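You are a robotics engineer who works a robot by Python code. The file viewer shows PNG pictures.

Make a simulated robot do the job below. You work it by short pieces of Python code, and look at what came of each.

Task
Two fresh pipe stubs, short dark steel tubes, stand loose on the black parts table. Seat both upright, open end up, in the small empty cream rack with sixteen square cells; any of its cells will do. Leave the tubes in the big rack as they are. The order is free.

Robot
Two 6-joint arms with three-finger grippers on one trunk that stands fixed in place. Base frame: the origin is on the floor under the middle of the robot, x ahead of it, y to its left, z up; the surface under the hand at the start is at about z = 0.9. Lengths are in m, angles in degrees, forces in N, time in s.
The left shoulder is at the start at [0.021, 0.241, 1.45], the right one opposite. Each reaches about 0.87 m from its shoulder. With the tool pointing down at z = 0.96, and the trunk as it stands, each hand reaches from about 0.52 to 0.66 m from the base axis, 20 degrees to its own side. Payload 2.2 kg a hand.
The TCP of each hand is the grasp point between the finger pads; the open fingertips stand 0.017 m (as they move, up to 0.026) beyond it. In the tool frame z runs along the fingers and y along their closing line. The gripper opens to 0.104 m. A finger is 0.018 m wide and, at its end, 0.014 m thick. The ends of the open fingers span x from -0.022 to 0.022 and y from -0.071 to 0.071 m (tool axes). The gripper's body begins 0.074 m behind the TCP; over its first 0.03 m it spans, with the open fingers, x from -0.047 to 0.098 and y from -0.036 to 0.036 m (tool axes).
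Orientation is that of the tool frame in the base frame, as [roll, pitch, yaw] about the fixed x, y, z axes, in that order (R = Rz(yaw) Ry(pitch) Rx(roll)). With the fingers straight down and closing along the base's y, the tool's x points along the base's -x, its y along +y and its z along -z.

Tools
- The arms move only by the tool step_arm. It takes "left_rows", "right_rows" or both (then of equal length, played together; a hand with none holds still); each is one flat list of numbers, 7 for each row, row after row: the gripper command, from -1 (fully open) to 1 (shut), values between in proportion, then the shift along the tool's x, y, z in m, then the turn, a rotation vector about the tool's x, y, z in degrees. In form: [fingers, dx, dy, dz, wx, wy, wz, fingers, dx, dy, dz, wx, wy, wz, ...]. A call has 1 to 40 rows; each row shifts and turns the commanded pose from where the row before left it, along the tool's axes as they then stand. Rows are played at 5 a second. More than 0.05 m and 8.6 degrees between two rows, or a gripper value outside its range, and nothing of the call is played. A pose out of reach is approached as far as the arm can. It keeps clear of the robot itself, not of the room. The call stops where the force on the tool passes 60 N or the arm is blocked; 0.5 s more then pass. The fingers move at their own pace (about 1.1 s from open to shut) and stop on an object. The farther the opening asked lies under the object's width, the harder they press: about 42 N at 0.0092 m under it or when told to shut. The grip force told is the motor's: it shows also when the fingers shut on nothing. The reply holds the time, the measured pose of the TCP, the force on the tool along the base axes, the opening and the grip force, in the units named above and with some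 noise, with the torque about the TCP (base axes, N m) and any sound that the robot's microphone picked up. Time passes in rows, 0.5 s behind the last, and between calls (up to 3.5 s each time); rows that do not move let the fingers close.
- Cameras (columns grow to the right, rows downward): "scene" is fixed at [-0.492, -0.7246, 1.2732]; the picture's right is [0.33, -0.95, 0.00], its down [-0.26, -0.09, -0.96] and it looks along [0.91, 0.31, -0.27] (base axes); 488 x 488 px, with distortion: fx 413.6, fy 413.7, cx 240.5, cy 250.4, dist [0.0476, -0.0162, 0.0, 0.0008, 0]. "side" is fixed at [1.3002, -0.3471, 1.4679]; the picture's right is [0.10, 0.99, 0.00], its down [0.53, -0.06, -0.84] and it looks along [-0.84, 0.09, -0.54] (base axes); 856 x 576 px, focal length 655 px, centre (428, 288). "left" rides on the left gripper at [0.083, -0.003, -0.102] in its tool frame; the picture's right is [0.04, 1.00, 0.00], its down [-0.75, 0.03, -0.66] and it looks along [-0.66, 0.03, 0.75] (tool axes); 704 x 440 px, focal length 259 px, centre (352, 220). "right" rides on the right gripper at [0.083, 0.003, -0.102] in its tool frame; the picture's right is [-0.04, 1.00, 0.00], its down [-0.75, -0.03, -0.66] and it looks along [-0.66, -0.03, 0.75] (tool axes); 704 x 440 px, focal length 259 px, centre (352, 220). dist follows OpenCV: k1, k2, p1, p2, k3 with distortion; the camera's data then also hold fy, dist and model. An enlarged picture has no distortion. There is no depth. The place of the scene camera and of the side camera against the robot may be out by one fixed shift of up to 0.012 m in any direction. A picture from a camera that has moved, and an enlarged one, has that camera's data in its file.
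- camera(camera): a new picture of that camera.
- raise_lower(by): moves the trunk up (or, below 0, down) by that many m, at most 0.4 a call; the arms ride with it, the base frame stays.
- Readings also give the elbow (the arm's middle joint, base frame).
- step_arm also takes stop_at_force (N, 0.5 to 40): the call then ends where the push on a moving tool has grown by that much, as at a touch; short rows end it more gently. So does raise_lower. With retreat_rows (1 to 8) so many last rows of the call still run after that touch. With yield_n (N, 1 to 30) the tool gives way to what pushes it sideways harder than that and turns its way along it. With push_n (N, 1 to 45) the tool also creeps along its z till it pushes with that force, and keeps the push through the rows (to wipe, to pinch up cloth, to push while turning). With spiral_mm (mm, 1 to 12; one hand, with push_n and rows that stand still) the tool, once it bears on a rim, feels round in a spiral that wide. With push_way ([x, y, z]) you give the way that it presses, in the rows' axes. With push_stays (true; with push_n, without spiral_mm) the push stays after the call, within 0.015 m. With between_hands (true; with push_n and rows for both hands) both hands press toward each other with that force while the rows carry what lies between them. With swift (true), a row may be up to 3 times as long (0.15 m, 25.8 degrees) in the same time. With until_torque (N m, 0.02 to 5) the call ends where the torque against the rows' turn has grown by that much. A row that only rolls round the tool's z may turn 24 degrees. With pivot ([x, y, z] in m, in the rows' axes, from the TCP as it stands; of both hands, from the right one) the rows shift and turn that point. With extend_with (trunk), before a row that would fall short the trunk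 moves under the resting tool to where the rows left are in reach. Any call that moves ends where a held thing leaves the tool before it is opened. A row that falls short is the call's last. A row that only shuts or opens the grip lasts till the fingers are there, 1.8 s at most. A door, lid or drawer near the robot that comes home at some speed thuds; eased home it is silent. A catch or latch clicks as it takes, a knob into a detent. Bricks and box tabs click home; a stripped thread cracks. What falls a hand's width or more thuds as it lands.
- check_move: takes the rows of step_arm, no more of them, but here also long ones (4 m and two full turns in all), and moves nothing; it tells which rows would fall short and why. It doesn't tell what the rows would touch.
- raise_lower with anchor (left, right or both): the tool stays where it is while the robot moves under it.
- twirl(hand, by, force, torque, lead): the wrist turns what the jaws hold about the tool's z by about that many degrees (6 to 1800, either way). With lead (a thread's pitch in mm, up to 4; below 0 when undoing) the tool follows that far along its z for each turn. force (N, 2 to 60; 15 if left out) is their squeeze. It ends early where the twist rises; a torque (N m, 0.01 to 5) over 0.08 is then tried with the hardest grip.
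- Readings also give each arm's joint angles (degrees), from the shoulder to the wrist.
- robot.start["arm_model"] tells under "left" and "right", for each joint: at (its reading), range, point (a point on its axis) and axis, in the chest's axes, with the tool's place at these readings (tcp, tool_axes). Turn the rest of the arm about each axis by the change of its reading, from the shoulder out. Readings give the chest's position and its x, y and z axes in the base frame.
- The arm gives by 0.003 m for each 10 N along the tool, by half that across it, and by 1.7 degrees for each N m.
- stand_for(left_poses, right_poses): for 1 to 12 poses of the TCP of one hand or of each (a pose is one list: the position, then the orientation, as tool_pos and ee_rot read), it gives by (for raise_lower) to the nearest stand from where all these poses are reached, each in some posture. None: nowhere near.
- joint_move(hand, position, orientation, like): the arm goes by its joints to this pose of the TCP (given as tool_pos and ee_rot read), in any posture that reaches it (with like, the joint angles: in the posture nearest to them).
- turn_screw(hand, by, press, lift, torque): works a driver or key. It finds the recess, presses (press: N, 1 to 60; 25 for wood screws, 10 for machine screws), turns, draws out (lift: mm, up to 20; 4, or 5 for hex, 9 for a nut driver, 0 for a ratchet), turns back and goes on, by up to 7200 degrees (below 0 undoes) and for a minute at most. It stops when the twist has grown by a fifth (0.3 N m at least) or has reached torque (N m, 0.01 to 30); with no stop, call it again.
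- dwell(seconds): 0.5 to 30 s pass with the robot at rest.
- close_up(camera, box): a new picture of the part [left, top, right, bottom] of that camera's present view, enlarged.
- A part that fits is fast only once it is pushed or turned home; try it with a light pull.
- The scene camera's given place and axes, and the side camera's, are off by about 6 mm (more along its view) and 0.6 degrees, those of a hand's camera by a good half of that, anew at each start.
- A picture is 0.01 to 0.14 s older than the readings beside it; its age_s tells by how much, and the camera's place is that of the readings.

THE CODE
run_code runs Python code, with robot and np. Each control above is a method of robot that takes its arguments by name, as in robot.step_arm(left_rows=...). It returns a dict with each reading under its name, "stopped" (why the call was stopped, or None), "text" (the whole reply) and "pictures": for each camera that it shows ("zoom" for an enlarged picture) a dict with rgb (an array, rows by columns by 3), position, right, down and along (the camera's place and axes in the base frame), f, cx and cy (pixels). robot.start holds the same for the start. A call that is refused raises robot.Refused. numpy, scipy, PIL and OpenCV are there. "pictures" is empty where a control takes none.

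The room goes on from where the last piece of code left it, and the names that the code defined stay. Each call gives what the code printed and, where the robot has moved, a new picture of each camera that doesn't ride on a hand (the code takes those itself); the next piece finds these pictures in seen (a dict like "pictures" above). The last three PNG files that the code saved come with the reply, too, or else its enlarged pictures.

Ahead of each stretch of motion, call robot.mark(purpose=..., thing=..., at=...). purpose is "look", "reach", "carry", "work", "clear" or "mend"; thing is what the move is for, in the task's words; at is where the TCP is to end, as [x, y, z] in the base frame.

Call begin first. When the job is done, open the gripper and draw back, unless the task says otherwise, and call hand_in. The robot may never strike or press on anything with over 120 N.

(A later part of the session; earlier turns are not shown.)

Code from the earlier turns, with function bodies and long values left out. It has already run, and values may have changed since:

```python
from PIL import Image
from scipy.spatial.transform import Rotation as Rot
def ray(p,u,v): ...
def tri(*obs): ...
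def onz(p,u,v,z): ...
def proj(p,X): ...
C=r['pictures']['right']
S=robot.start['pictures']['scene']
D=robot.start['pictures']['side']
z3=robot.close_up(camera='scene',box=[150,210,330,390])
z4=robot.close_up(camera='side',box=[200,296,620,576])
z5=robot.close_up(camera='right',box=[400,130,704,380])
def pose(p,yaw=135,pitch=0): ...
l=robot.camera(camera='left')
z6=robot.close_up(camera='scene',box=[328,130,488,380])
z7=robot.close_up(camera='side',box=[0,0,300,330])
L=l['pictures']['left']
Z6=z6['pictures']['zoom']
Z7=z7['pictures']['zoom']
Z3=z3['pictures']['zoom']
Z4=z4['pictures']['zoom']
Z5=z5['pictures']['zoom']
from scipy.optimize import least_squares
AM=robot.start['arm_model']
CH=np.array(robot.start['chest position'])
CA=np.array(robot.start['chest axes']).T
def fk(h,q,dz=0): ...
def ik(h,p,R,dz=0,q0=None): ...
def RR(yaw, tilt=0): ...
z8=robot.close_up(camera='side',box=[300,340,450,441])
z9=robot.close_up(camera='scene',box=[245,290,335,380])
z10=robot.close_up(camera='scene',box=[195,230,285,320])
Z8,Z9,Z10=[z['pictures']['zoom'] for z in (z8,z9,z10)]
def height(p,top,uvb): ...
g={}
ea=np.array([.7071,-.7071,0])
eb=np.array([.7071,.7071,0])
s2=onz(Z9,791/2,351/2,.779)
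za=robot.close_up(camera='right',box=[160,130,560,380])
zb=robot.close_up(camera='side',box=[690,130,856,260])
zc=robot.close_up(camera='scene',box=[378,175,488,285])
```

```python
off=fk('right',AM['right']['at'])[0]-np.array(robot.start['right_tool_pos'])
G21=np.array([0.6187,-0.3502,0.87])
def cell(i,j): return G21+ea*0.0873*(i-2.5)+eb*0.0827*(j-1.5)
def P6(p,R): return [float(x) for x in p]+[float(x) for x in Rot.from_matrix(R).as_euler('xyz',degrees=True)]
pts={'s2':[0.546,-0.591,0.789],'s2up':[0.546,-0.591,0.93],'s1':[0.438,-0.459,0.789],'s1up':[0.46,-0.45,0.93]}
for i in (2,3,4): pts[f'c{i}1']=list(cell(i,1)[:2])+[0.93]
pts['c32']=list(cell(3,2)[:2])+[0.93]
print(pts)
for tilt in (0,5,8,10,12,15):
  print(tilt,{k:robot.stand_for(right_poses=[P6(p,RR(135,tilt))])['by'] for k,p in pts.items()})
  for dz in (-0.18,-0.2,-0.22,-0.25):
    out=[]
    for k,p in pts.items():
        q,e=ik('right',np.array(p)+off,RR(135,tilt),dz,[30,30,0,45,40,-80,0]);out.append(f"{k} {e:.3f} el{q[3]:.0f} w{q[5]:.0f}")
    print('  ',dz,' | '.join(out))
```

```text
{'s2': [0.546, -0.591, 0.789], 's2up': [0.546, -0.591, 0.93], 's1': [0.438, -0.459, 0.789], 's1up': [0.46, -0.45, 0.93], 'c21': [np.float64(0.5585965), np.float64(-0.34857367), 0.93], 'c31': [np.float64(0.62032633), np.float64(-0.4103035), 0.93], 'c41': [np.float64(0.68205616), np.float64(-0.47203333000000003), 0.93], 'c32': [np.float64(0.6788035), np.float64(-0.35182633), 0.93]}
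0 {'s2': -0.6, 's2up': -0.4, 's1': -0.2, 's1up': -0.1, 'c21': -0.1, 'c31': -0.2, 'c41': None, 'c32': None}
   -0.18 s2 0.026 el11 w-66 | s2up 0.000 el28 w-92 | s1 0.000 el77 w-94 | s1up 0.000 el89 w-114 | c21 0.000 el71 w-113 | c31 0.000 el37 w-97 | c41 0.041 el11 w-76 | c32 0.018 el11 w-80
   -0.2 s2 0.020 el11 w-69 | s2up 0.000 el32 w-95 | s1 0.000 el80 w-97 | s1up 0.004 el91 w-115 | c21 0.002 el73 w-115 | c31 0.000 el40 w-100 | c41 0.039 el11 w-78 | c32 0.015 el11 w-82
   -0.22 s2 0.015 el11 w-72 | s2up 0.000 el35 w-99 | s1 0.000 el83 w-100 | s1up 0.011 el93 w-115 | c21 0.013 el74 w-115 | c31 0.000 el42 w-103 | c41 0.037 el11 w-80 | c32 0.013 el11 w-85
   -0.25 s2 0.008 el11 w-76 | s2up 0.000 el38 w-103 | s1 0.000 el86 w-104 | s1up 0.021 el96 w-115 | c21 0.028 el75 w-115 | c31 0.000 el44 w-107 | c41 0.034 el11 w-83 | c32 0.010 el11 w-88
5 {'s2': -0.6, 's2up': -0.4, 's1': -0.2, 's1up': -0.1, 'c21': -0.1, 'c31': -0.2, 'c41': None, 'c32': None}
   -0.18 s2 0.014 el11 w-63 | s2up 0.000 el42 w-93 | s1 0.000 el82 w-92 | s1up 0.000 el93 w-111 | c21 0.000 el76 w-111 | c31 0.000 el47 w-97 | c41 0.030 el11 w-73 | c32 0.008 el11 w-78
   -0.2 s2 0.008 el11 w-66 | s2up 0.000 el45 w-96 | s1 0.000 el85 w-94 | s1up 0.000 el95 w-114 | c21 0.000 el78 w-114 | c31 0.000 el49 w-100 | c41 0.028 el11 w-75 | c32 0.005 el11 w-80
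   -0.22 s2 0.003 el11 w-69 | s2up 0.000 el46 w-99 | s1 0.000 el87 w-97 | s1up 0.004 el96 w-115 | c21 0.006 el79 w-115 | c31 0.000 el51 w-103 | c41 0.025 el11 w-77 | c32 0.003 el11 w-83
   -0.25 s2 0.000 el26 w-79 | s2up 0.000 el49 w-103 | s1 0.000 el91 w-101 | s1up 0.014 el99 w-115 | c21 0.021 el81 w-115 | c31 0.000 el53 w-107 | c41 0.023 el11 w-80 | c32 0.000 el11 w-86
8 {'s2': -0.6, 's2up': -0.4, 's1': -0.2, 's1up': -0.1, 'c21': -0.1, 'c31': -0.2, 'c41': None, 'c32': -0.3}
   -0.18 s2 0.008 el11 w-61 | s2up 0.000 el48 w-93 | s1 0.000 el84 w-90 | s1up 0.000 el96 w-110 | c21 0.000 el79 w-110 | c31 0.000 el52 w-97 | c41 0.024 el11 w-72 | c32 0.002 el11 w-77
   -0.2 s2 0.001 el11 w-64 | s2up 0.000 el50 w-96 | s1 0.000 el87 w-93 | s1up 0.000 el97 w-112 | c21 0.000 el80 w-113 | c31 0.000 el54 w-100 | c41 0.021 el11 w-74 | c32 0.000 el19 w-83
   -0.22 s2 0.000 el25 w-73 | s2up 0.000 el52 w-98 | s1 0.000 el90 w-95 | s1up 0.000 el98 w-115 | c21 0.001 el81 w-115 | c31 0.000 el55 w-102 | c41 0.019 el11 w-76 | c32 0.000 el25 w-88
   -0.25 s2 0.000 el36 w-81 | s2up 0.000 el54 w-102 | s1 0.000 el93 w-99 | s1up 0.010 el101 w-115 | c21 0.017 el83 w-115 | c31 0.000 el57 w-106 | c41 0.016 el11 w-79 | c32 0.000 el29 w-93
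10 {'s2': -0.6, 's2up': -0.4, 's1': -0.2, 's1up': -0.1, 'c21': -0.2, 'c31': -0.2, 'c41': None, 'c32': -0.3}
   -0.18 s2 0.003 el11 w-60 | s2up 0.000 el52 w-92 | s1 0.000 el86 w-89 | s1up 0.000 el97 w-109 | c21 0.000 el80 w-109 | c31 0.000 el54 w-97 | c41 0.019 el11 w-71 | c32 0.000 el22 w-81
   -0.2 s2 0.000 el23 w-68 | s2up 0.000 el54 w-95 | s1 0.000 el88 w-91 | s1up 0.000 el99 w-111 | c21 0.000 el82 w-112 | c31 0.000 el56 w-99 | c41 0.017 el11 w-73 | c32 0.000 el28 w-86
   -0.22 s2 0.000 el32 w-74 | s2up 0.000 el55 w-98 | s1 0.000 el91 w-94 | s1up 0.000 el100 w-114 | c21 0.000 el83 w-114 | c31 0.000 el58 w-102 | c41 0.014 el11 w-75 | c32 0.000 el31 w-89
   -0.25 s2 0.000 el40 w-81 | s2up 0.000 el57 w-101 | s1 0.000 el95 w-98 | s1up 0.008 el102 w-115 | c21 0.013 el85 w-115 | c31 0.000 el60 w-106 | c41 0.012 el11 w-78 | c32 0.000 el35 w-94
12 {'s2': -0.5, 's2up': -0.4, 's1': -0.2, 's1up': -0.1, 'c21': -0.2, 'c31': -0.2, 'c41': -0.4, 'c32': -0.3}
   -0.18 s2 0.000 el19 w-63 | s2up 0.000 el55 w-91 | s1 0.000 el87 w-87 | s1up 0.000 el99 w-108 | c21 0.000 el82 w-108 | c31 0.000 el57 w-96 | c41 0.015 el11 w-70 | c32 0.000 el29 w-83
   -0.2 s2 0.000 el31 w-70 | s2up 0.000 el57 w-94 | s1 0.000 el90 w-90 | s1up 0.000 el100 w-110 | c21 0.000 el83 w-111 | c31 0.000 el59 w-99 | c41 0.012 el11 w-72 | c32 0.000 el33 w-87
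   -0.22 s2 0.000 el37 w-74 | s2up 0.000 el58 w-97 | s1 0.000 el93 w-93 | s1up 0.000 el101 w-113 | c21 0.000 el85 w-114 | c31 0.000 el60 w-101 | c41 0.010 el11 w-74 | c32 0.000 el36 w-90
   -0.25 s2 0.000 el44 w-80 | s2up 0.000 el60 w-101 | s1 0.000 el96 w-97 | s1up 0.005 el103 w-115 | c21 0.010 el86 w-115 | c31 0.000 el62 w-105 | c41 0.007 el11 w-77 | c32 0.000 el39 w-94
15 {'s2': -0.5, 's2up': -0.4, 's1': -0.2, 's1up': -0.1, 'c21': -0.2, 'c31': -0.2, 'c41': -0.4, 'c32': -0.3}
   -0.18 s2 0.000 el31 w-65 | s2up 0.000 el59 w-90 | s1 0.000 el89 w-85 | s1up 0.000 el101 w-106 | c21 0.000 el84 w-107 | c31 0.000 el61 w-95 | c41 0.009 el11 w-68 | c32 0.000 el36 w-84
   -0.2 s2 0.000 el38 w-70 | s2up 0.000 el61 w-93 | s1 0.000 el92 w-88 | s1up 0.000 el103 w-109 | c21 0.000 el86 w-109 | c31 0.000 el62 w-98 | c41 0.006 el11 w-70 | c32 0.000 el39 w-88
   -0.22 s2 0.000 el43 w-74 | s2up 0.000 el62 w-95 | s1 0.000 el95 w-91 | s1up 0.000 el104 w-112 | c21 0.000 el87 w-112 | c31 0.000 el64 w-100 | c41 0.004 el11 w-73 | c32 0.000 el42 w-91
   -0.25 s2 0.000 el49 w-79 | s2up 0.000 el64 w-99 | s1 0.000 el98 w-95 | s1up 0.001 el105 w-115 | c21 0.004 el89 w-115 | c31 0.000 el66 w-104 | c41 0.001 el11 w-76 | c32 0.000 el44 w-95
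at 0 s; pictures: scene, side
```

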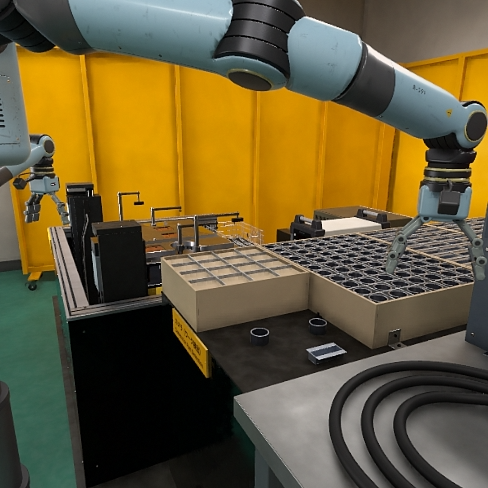

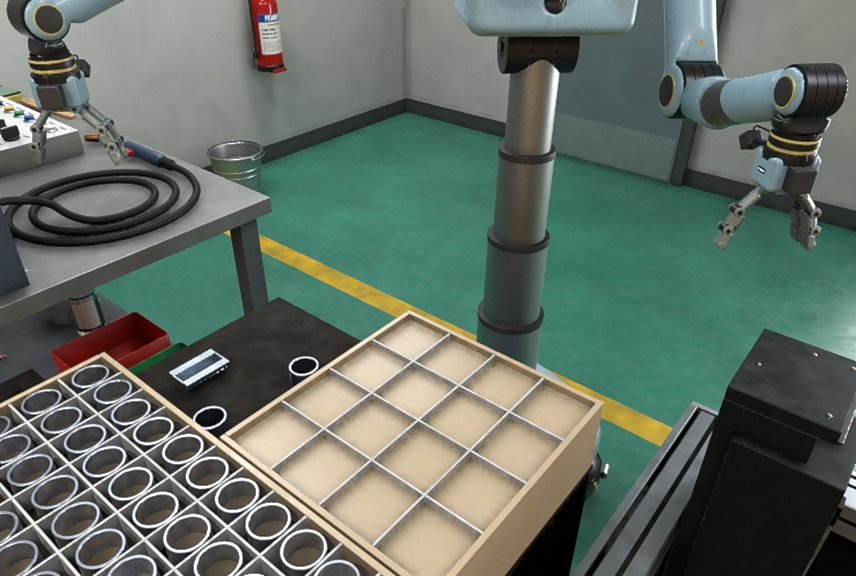

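```python
def rows_between(p0,R0,poses,gs):
    rows=[];p=np.array(p0,float);R=R0
    for (p1,R1),g in zip(poses,gs):
        rows+=[float(g)]+[float(x) for x in R.T@(np.array(p1)-p)]+[float(x) for x in Rot.from_matrix(R.T@R1).as_rotvec(degrees=True)]
        p=np.array(p1,float);R=R1
    return rows
p0=np.array(robot.start['right_tool_pos']);R0=Rot.from_euler('xyz',robot.start['right_ee_rot'],degrees=True).as_matrix()
for tilt,dz in ((12,0.2),(12,0.22),(15,0.2),(10,.22)):
    up=np.array([0,0,dz])
    seq=['s1up','s1','s1up','c21','s2up','s2','s2up','c31']
    c=robot.check_move(right_rows=rows_between(p0,R0,[(np.array(pts[k])+up,RR(135,tilt)) for k in seq],[-1]*len(seq)))
    print(tilt,dz,c['text'])
for k,p in pts.items():
    q,e=ik('right',np.array(p)+off,RR(135,12),-0.21,[30,30,0,45,40,-80,0]);print(k,q.round(0),round(e,4),fk('right',q,-0.21)[2][3])
```

```text
12 0.2 right hand would fall short: row 1, 2, 3, 4, 5 (row 1: the arm can't take that pose from this posture; short by 0.433 m and 45.0 degrees; another posture of the arm reaches the last pose; with extend_with the robot looks for a place from which the rows are in reach)
12 0.22 right hand would fall short: row 1, 2, 3, 4, 5 (row 1: the arm can't take that pose from this posture; short by 0.436 m and 45.0 degrees; another posture of the arm reaches the last pose; with extend_with the robot looks for a place from which the rows are in reach)
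15 0.2 right hand would fall short: row 1, 2, 3, 4, 5 (row 1: the arm can't take that pose from this posture; short by 0.433 m and 46.0 degrees; another posture of the arm reaches the last pose; with extend_with the robot looks for a place from which the rows are in reach)
10 0.22 right hand would fall short: row 1, 2, 3, 4, 5 (row 1: the arm can't take that pose from this posture; short by 0.436 m and 45.0 degrees; another posture of the arm reaches the last pose; with extend_with the robot looks for a place from which the rows are in reach)
s2 [ 44.  32.   0.  34.  18. -72.  20.] 0.0 [ 0.2456 -0.4232  1.0509]
s2up [ 44.  38.   0.  57.  22. -95.  24.] 0.0 [ 0.2323 -0.4511  1.065 ]
s1 [  9.  32.   0.  91.  24. -92.  45.] 0.0 [ 0.0959 -0.4259  0.9574]
s1up [  21.   37.    0.  101.   30. -112.   48.] 0.0 [ 0.147  -0.4476  0.9929]
c21 [  37.   12.    0.   84.    2. -112.   40.] 0.0 [ 0.247  -0.3147  0.9895]
c31 [  50.   16.    0.   60.    4. -100.   34.] 0.0 [ 0.2912 -0.3378  1.0482]
c41 [ 75.  18.   0.  11.  -1. -73.  28.] 0.0111 [ 0.3433 -0.3485  1.1812]
c32 [ 63.   8.   0.  35.  -4. -89.  38.] 0.0 [ 0.3379 -0.2913  1.1136]
at 0 s; pictures: scene, side
```

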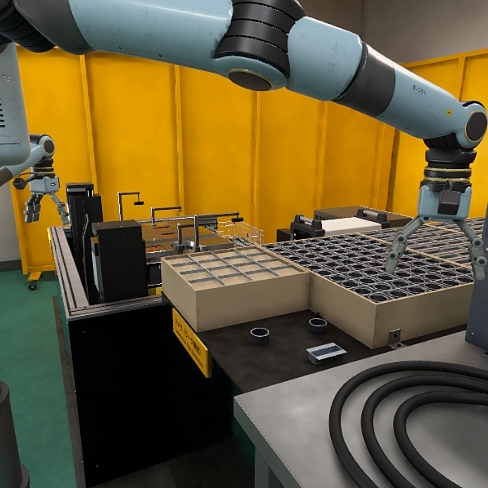

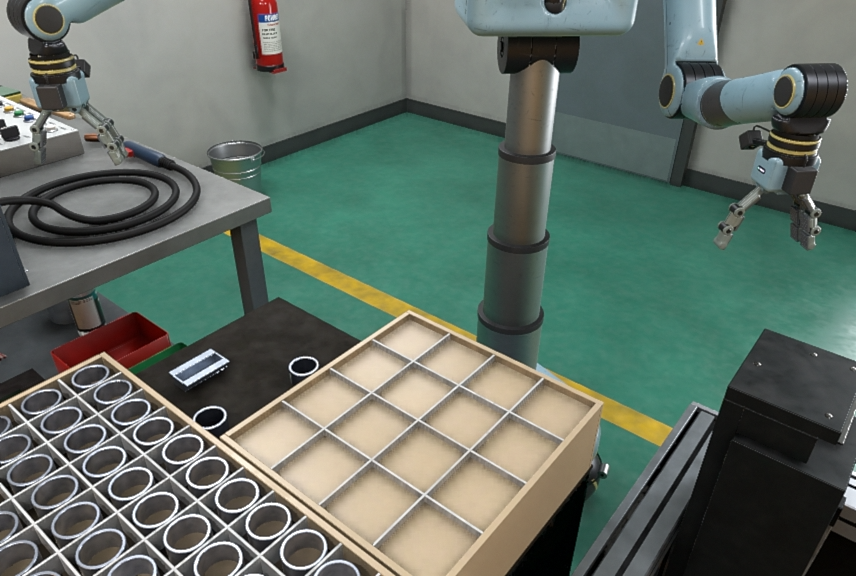

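```python
from scipy.spatial.transform import Slerp
def line(p0,R0,p1,R1,n,ease=True):
    s=np.arange(1,n+1)/n
    if ease: s=0.5-0.5*np.cos(np.pi*s)
    sl=Slerp([0,1],Rot.from_matrix([R0,R1]))
    return [(np.array(p0)+(np.array(p1)-p0)*t,sl(min(t,1)).as_matrix()) for t in s]
for zt in (1.13,1.08,1.05):
    path=line(p0,R0,[0.438,-0.459,zt],RR(135,12),16)
    print(zt,robot.check_move(right_rows=rows_between(p0,R0,path,[-1]*len(path)))['text'])
    q=AM['right']['at']
    for p,R in path[1::2]:
        q,e=ik('right',p+off,R,0,q);print('   ',q.round(0),round(e,4))
```

```text
1.13 right hand would fall short: row 2, 3, 4, 5, 6, 7, 8, 9, 10, 11, 12, 13, 14, 15, 16 (row 2: the arm can't take that pose from this posture; short by 0.008 m and 1.0 degrees; another posture of the arm reaches the last pose; with extend_with the robot looks for a place from which the rows are in reach)
    [-39.  90.   0.  51. 117. -60. -44.] 0.0006
    [-35.  90.   0.  58. 111. -62. -31.] 0.0124
    [-29.  90.   0.  71. 101. -63.  -8.] 0.0216
    [-25.  90.   0.  86.  89. -63.  20.] 0.0169
    [-32. 101.   0.  99.  87. -51.  47.] 0.0
    [-44. 123.   0. 103.  94. -35.  68.] 0.0
    [-49. 134.   0. 104.  98. -29.  80.] 0.0
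    [-50. 138.   0. 104. 100. -27.  84.] 0.0
1.08 right hand would fall short: row 2, 3, 4, 5, 6, 7, 8, 9, 10, 11, 12, 13, 14, 15, 16 (row 2: the arm can't take that pose from this posture; short by 0.006 m and 1.0 degrees; another posture of the arm reaches the last pose; with extend_with the robot looks for a place from which the rows are in reach)
    [-38.  89.   0.  51. 116. -60. -44.] 0.0
    [-36.  90.   0.  59. 112. -60. -31.] 0.01
    [-32.  90.   0.  71. 101. -59.  -8.] 0.0163
    [-29.  90.   0.  87.  88. -57.  20.] 0.0085
    [-46. 110.   0.  96.  94. -37.  48.] 0.0
    [-54. 127.   0. 100.  95. -26.  71.] 0.0
    [-58. 138.   0. 100.  95. -22.  86.] 0.0
    [-59. 142.   0. 100.  96. -21.  90.] 0.0
1.05 right hand would fall short: row 2, 3, 4, 5, 6, 7, 8, 9, 10, 11, 12, 13, 14, 15 (row 2: the arm can't take that pose from this posture; short by 0.004 m and 1.0 degrees; another posture of the arm reaches the last pose; with extend_with the robot looks for a place from which the rows are in reach)
    [-34.  87.   0.  51. 111. -62. -43.] 0.0
    [-37.  90.   0.  59. 112. -59. -31.] 0.0084
    [-34.  90.   0.  72. 102. -57.  -8.] 0.0129
    [-32.  90.   0.  87.  88. -53.  21.] 0.0028
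    [-53. 115.   0.  94.  97. -30.  48.] 0.0
    [-60. 130.   0.  97.  95. -21.  73.] 0.0
    [-64. 140.   0.  98.  94. -18.  89.] 0.0
    [-65. 144.   0.  97.  94. -17.  94.] 0.0
at 0 s; pictures: scene, side
```

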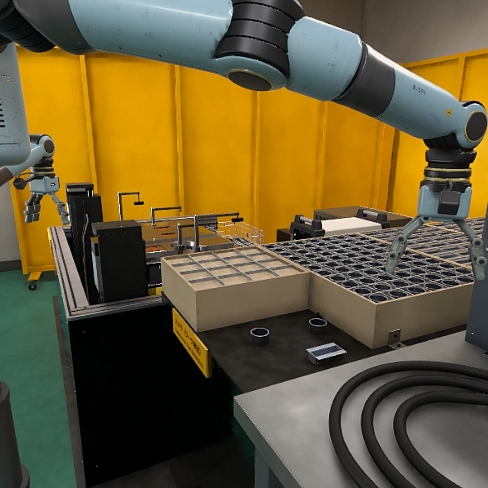

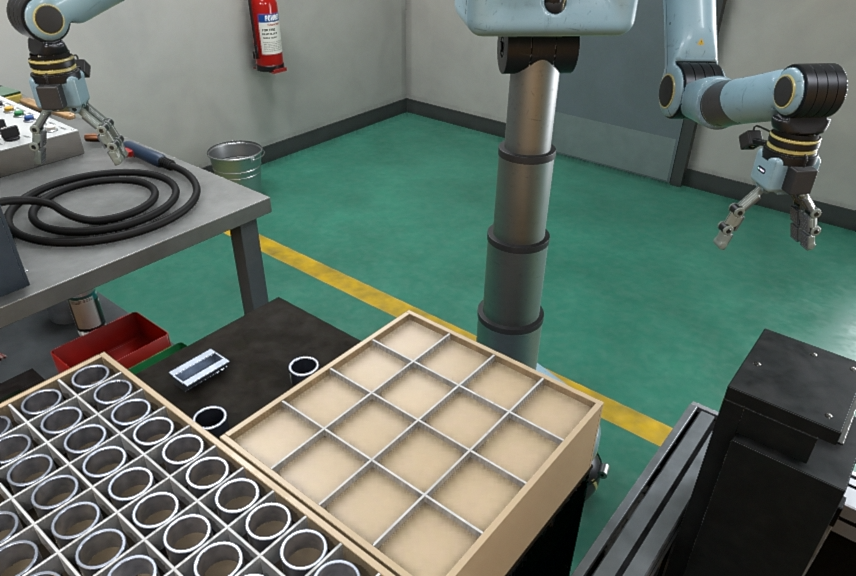

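```python
qs=np.array(AM['right']['at'])
S1=np.array([0.438,-0.459,0.779]);S2=np.array([0.546,-0.591,0.779])
T1=6
Rg1=RR(135,T1)
pe=np.array([0.438,-0.459,1.06])-Rg1[:,2]*np.array([1,1,0])*0.06
qe,e=ik('right',pe+off,Rg1,0,[30,30,0,45,40,-80,0]);print(qe,e)
n=18;path=[]
Rs=fk('right',qs)[1];dR=Rot.from_matrix(R0@Rs.T).as_rotvec()
for t in 0.5-0.5*np.cos(np.pi*np.arange(1,n+1)/n):
    p,R,J=fk('right',qs+(qe-qs)*t);R=Rot.from_rotvec(dR*(1-t)).as_matrix()@Rot.from_matrix(R).as_matrix()
    path.append((p-off,R));w=p-off-[0.333,-0.898,0]
    print((p-off).round(3),Rot.from_matrix(R).as_euler('xyz',degrees=True).round(0),'welder face',round(-w@ea,3),J[3].round(2))
rows1=rows_between(p0,R0,path,np.linspace(-1,-0.5,n))
print(robot.check_move(right_rows=rows1)['text'])
a=np.array(rows1).reshape(-1,7);print(np.linalg.norm(a[:,1:4],axis=1).max(),np.linalg.norm(a[:,4:],axis=1).max())
# whole job, raised by the planned trunk drop
for dz in (0.19,0.2,0.21):
  for t1,t2,ca,cb in ((6,12,(2,1),(3,1)),(8,12,(2,1),(3,1)),(4,11,(2,1),(3,1)),(3,12,(2,2),(3,1))):
    up=np.array([0,0,dz]);Ra=RR(135,t1);Rb=RR(135,t2)
    Z=lambda p,z:np.array([p[0],p[1],z])+up
    seq=[(Z(S1,.79),Ra),(Z(S1+eb*0.05,.925),Ra),(Z(cell(*ca),.925),Ra),(Z(cell(*ca),.895),Ra),(Z(cell(*ca),.935),Ra),(Z(S2,.92),Rb),(Z(S2,.785),Rb),(Z(S2+eb*0.05,.93),Rb),(Z(cell(*cb),.93),Rb),(Z(cell(*cb),.895),Rb),(Z(cell(*cb),.99),Rb)]
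    print(dz,t1,t2,ca,robot.check_move(right_rows=rows_between(p0,R0,path+seq,[-1]*(n+len(seq))))['text'])
```

```text
[  13.4568   37.0127    0.       95.2343   33.2869 -103.4569   47.0763] 4.0708095278757345e-15
[ 0.208 -0.807  1.078] [180.  -0. 180.] welder face 0.153 [ 0.03 -0.58  1.38]
[ 0.21  -0.798  1.07 ] [179.  -1. 179.] welder face 0.158 [ 0.03 -0.58  1.37]
[ 0.214 -0.783  1.059] [178.  -2. 177.] welder face 0.165 [ 0.03 -0.58  1.37]
[ 0.22  -0.763  1.045] [176.  -3. 176.] welder face 0.175 [ 0.03 -0.57  1.35]
[ 0.229 -0.739  1.029] [175.  -5. 174.] welder face 0.186 [ 0.03 -0.57  1.34]
[ 0.242 -0.711  1.015] [175.  -7. 171.] welder face 0.197 [ 0.03 -0.56  1.32]
[ 0.257 -0.68   1.002] [175.  -8. 169.] welder face 0.208 [ 0.04 -0.55  1.31]
[ 0.276 -0.649  0.994] [175.  -9. 166.] welder face 0.217 [ 0.04 -0.55  1.29]
[ 0.297 -0.617  0.99 ] [176.  -9. 163.] welder face 0.224 [ 0.05 -0.53  1.27]
[ 0.32  -0.586  0.99 ] [178.  -9. 159.] welder face 0.229 [ 0.06 -0.52  1.25]
[ 0.344 -0.557  0.996] [180.  -7. 155.] welder face 0.233 [ 0.06 -0.51  1.24]
[ 0.366 -0.531  1.005] [-179.   -5.  151.] welder face 0.236 [ 0.08 -0.5   1.22]
[ 0.386 -0.508  1.017] [-179.   -2.  147.] welder face 0.238 [ 0.09 -0.48  1.21]
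[ 0.403 -0.489  1.029] [-179.    1.  143.] welder face 0.239 [ 0.09 -0.47  1.2 ]
[ 0.417 -0.474  1.042] [-179.    3.  140.] welder face 0.241 [ 0.1  -0.46  1.2 ]
[ 0.426 -0.463  1.051] [-179.    5.  137.] welder face 0.242 [ 0.11 -0.45  1.19]
[ 0.432 -0.457  1.058] [-180.    6.  136.] welder face 0.242 [ 0.11 -0.45  1.19]
[ 0.434 -0.455  1.06 ] [-180.    6.  135.] welder face 0.242 [ 0.11 -0.45  1.19]
every row is in reach
0.03854306389541683 4.82994959081489
0.19 6 12 (2, 1) right hand would fall short: row 21 (row 21: joint 5 at its end (1 is at the shoulder); short by 0.116 m and 0.0 degrees; another posture of the arm reaches the last pose; with extend_with the robot looks for a place from which the rows are in reach)
0.19 8 12 (2, 1) every row is in reach
0.19 4 11 (2, 1) right hand would fall short: row 20, 21 (row 20: joint 5 at its end (1 is at the shoulder); short by 0.01 m and 0.0 degrees; another posture of the arm reaches the last pose; with extend_with the robot looks for a place from which the rows are in reach)
0.19 3 12 (2, 2) right hand would fall short: row 20, 21 (row 20: joint 5 at its end (1 is at the shoulder); short by 0.013 m and 0.0 degrees; another posture of the arm reaches the last pose; with extend_with the robot looks for a place from which the rows are in reach)
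0.2 6 12 (2, 1) right hand would fall short: row 20, 21, 23 (row 20: joint 5 at its end (1 is at the shoulder); short by 0.013 m and 0.0 degrees; another posture of the arm reaches the last pose; with extend_with the robot looks for a place from which the rows are in reach)
0.2 8 12 (2, 1) right hand would fall short: row 20, 21 (row 20: joint 5 at its end (1 is at the shoulder); short by 0.007 m and 0.0 degrees; another posture of the arm reaches the last pose; with extend_with the robot looks for a place from which the rows are in reach)
0.2 4 11 (2, 1) right hand would fall short: row 20, 21, 23 (row 20: joint 5 at its end (1 is at the shoulder); short by 0.019 m and 0.0 degrees; another posture of the arm reaches the last pose; with extend_with the robot looks for a place from which the rows are in reach)
0.2 3 12 (2, 2) right hand would fall short: row 20, 21 (row 20: joint 5 at its end (1 is at the shoulder); short by 0.023 m and 0.0 degrees; another posture of the arm reaches the last pose; with extend_with the robot looks for a place from which the rows are in reach)
0.21 6 12 (2, 1) right hand would fall short: row 20, 21, 23 (row 20: joint 5 at its end (1 is at the shoulder); short by 0.022 m and 0.0 degrees; another posture of the arm reaches the last pose; with extend_with the robot looks for a place from which the rows are in reach)
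0.21 8 12 (2, 1) right hand would fall short: row 20, 21, 23 (row 20: joint 5 at its end (1 is at the shoulder); short by 0.014 m and 1.0 degrees; another posture of the arm reaches the last pose; with extend_with the robot looks for a place from which the rows are in reach)
0.21 4 11 (2, 1) right hand would fall short: row 20, 21, 23 (row 20: joint 5 at its end (1 is at the shoulder); short by 0.029 m and 0.0 degrees; another posture of the arm reaches the last pose; with extend_with the robot looks for a place from which the rows are in reach)
0.21 3 12 (2, 2) right hand would fall short: row 20, 21 (row 20: joint 5 at its end (1 is at the shoulder); short by 0.032 m and 0.0 degrees; another posture of the arm reaches the last pose; with extend_with the robot looks for a place from which the rows are in reach)
at 0 s; pictures: scene, side
```

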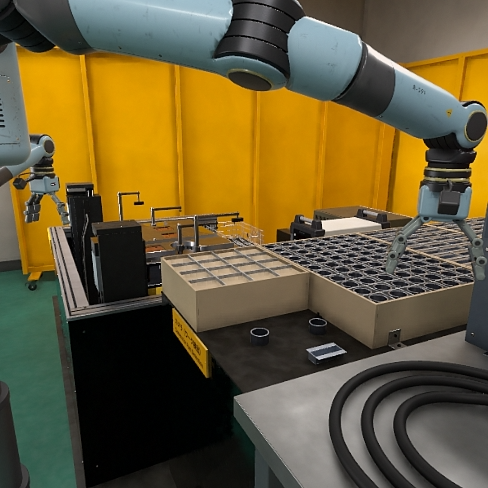

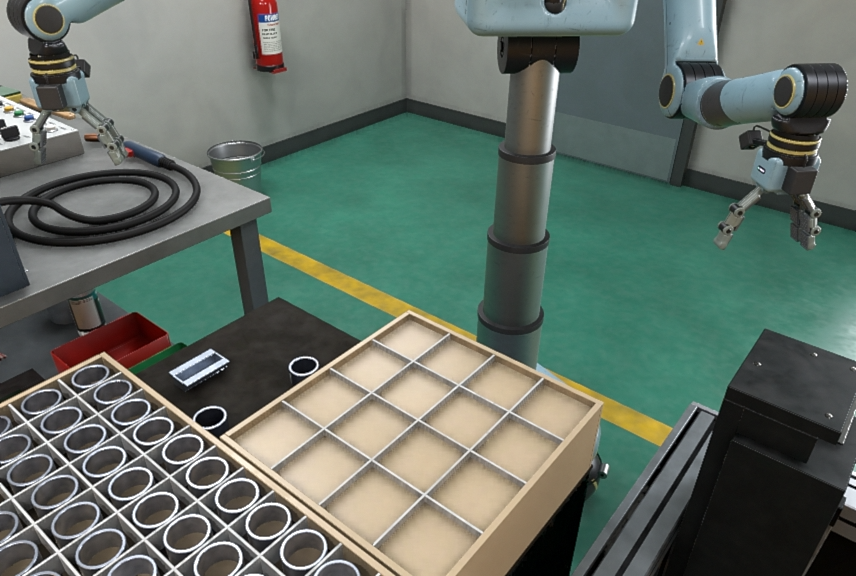

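```python
Ra=RR(135,0);Rb=RR(135,8)
def bez(P,t):
    P=[np.array(p,float) for p in P]
    while len(P)>1: P=[a+(b-a)*t for a,b in zip(P[:-1],P[1:])]
    return P[0]
n=16
ts=0.5-0.5*np.cos(np.pi*np.arange(1,n+1)/n)
path=[(bez([p0,[0.33,-0.74,1.04],[0.438,-0.459,1.0]],t),RR(180-45*t)) for t in ts]
q=qs
for p,R in path:
    q,e=ik('right',p+off,R,0,q);print(p.round(3),q.round(0),round(e,4),round(-(p-[0.333,-0.898,0])@ea,3),round((p-[0.333,-0.898,0])@eb,3))
Z=lambda p,z,dz=0:np.array([p[0],p[1],z+dz])
d=.15;seq=[(Z(S1,.785,d),Ra),(Z(S1+eb*0.03,.93,d),Ra),(Z(cell(2,1),.93,d),Ra),(Z(cell(2,1),.895,d),Ra),(Z(cell(2,1),.94,d),Ra),(Z(S2,.945,d),Rb)]
d=.245;seq+=[(Z(S2,.785,d),Rb),(Z(S2+eb*0.04,.93,d),Rb),(Z(cell(3,1),.93,d),Rb),(Z(cell(3,1),.895,d),Rb),(Z(cell(3,1),.97,d),Rb)]
print(robot.check_move(right_rows=rows_between(p0,R0,path+seq,[-1]*(n+len(seq))))['text'])
```

```text
[ 0.21  -0.808  1.08 ] [-18.  81.   0.  46.  97. -70. -46.] 0.0 0.15 -0.024
[ 0.217 -0.804  1.077] [-16.  79.   0.  47.  93. -71. -44.] 0.0 0.149 -0.016
[ 0.228 -0.797  1.074] [-12.  78.   0.  48.  89. -73. -40.] 0.0 0.146 -0.002
[ 0.243 -0.785  1.069] [ -9.  76.   0.  50.  85. -74. -34.] 0.0 0.144 0.016
[ 0.261 -0.768  1.062] [ -6.  74.   0.  53.  81. -75. -27.] 0.0 0.142 0.041
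[ 0.282 -0.747  1.055] [ -3.  71.   0.  56.  76. -77. -19.] 0.0 0.143 0.071
[ 0.304 -0.719  1.048] [ -1.  68.   0.  61.  71. -79. -10.] 0.0 0.147 0.106
[ 0.326 -0.687  1.04 ] [  2.  65.   0.  65.  66. -81.  -0.] 0.0 0.154 0.144
[ 0.349 -0.651  1.032] [  4.  60.   0.  70.  61. -84.   9.] 0.0 0.164 0.186
[ 0.37  -0.612  1.025] [  7.  55.   0.  73.  55. -87.  18.] 0.0 0.176 0.228
[ 0.389 -0.573  1.018] [ 10.  50.   0.  77.  49. -91.  25.] 0.0 0.19 0.269
[ 0.406 -0.537  1.012] [ 12.  45.   0.  79.  44. -94.  31.] 0.0 0.204 0.307
[ 0.42  -0.505  1.007] [ 14.  40.   0.  80.  39. -96.  35.] 0.0 0.217 0.339
[ 0.43  -0.48   1.003] [ 15.  36.   0.  81.  35. -98.  38.] 0.0 0.227 0.364
[ 0.436 -0.464  1.001] [ 16.  34.   0.  82.  33. -99.  40.] 0.0 0.234 0.379
[ 0.438 -0.459  1.   ] [ 16.  33.   0.  82.  32. -99.  40.] 0.0 0.236 0.385
every row is in reach
at 0 s; pictures: scene, side
```

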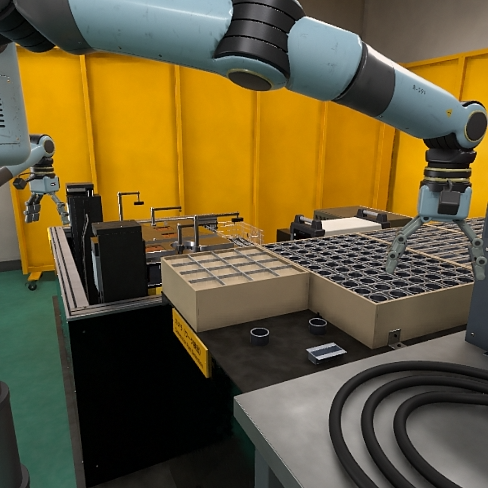

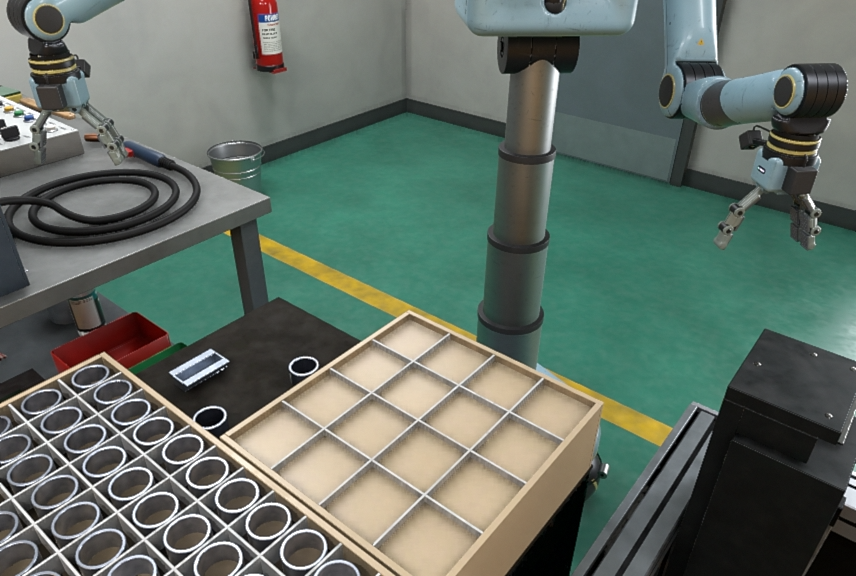

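```python
G=lambda w:1-2*w/0.104
cmd={'p':p0.copy(),'R':R0.copy()}
def show(o):
    print({k:o[k] for k in ('stopped','time_s','right_tool_pos','right_ee_rot','right_ft_force','right_wrist_torque','right_opening','right_grip_force','right_joint angles','right_elbow','left_tool_pos','left_ft_force')})
def play(path,gs,**kw):
    if np.isscalar(gs): gs=[gs]*len(path)
    o=robot.step_arm(right_rows=rows_between(cmd['p'],cmd['R'],path,gs),**kw)
    cmd['p']=np.array(path[-1][0],float);cmd['R']=path[-1][1];show(o);return o
robot.mark(purpose='reach',thing='near pipe stub',at=[0.438,-0.459,0.79])
o=play(path,G(0.104+(0.072-0.104)*np.clip((np.arange(n)-5)/6,0,1)))
H1=robot.camera(camera='right')['pictures']['right']
Image.fromarray(H1['rgb']).resize((1408,880),Image.LANCZOS).save('a.png')
print(proj(H1,S1)*2,proj(H1,S2)*2)
```

```text
{'stopped': None, 'time_s': 4.4, 'right_tool_pos': [0.4385, -0.4629, 1.0], 'right_ee_rot': [179.9, -1.5, 135.2], 'right_ft_force': [-0.2, -0.2, -0.5], 'right_wrist_torque': [-0.01, 0.01, 0.03], 'right_opening': 0.0713, 'right_grip_force': 0.1, 'right_joint angles': [17.3, 33.2, 0.0, 79.7, 33.5, -99.9, 39.3], 'right_elbow': [0.132, -0.4305, 1.1839], 'left_tool_pos': [0.4991, 0.2422, 1.029], 'left_ft_force': [1.1, -0.4, 0.2]}
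[706.4274 185.4157] [691.7349 419.2468]
at 4 s; pictures: scene, side, a.png
```

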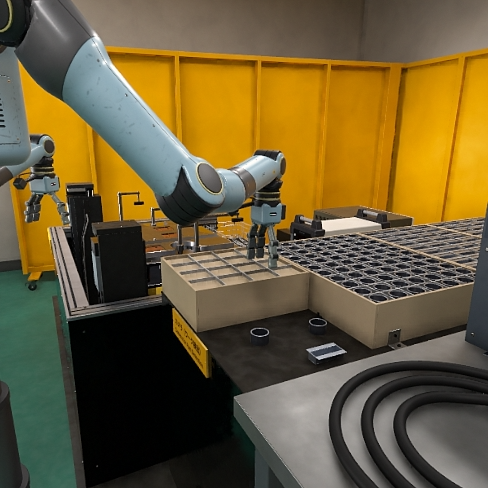

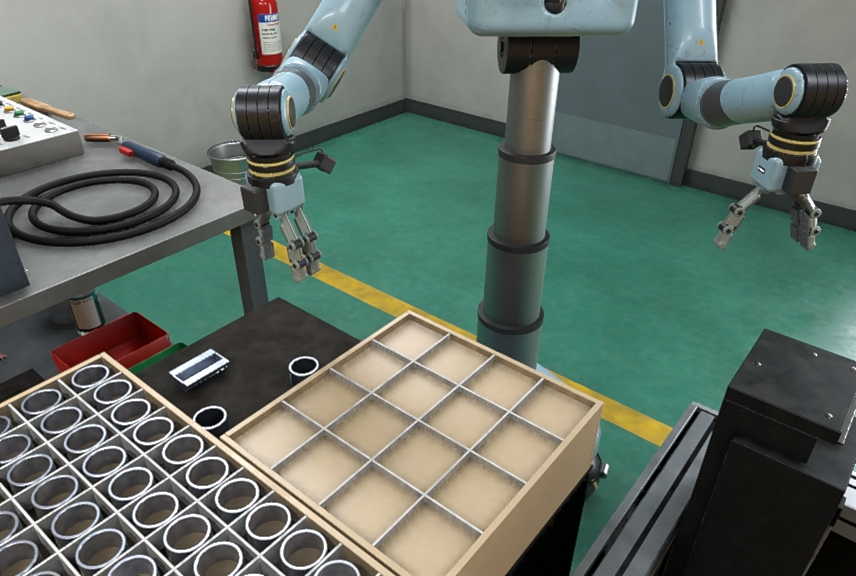

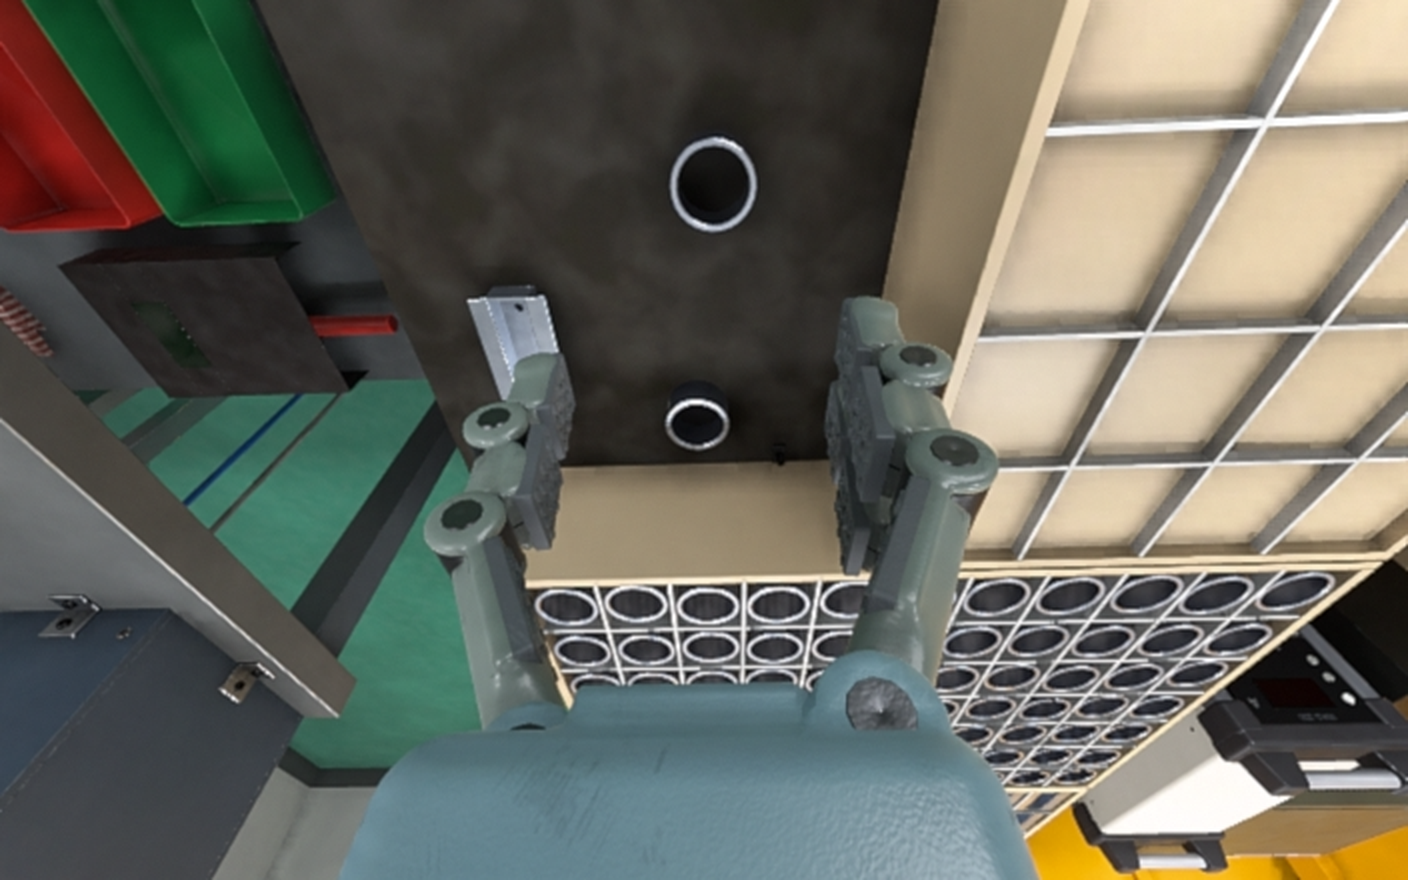

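```python
o1=o
zz=robot.close_up(camera='right',box=[256,50,456,250]);H1z=zz['pictures']['zoom']
H1r=robot.close_up(camera='right',box=[464,40,704,260])['pictures']['zoom']
print(zz['text'])
o=robot.raise_lower(by=-0.15);show(o);cmd['p'][2]-=0.15;o2=o
print(o['chest position'],o['chest axes'])
H2=robot.camera(camera='right')['pictures']['right']
H2z=robot.close_up(camera='right',box=[232,80,472,230])['pictures']['zoom']
Image.fromarray(H2['rgb']).resize((1408,880),Image.LANCZOS).save('a.png')
Image.fromarray(H2z['rgb']).resize((1408,880),Image.LANCZOS).save('b.png')
Sc2=robot.close_up(camera='scene',box=[215,265,305,355])['pictures']['zoom']
Image.fromarray(Sc2['rgb']).resize((976,976),Image.LANCZOS).point(lambda v:int(255*(v/255)**0.7)).save('c.png')
```

```text
2.20 times; it has an f, cx and cy of its own
{'stopped': None, 'time_s': 6.9, 'right_tool_pos': [0.4396, -0.4634, 0.8501], 'right_ee_rot': [179.9, -1.4, 135.1], 'right_ft_force': [1.2, -0.4, 0.4], 'right_wrist_torque': [0.02, 0.03, -0.01], 'right_opening': 0.0715, 'right_grip_force': 0.1, 'right_joint angles': [17.3, 33.8, 0.0, 81.2, 34.2, -100.0, 40.1], 'right_elbow': [0.1334, -0.4329, 1.0328], 'left_tool_pos': [0.4985, 0.2428, 0.8794], 'left_ft_force': [1.1, 0.4, 0.1]}
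[0.0003, 0.0113, 1.3008] [[0.9999, -0.0001, -0.0171], [0.0, 1.0, -0.0085], [0.0171, 0.0085, 0.9998]]
at 7 s; pictures: scene, side, a.png, b.png, c.png
```

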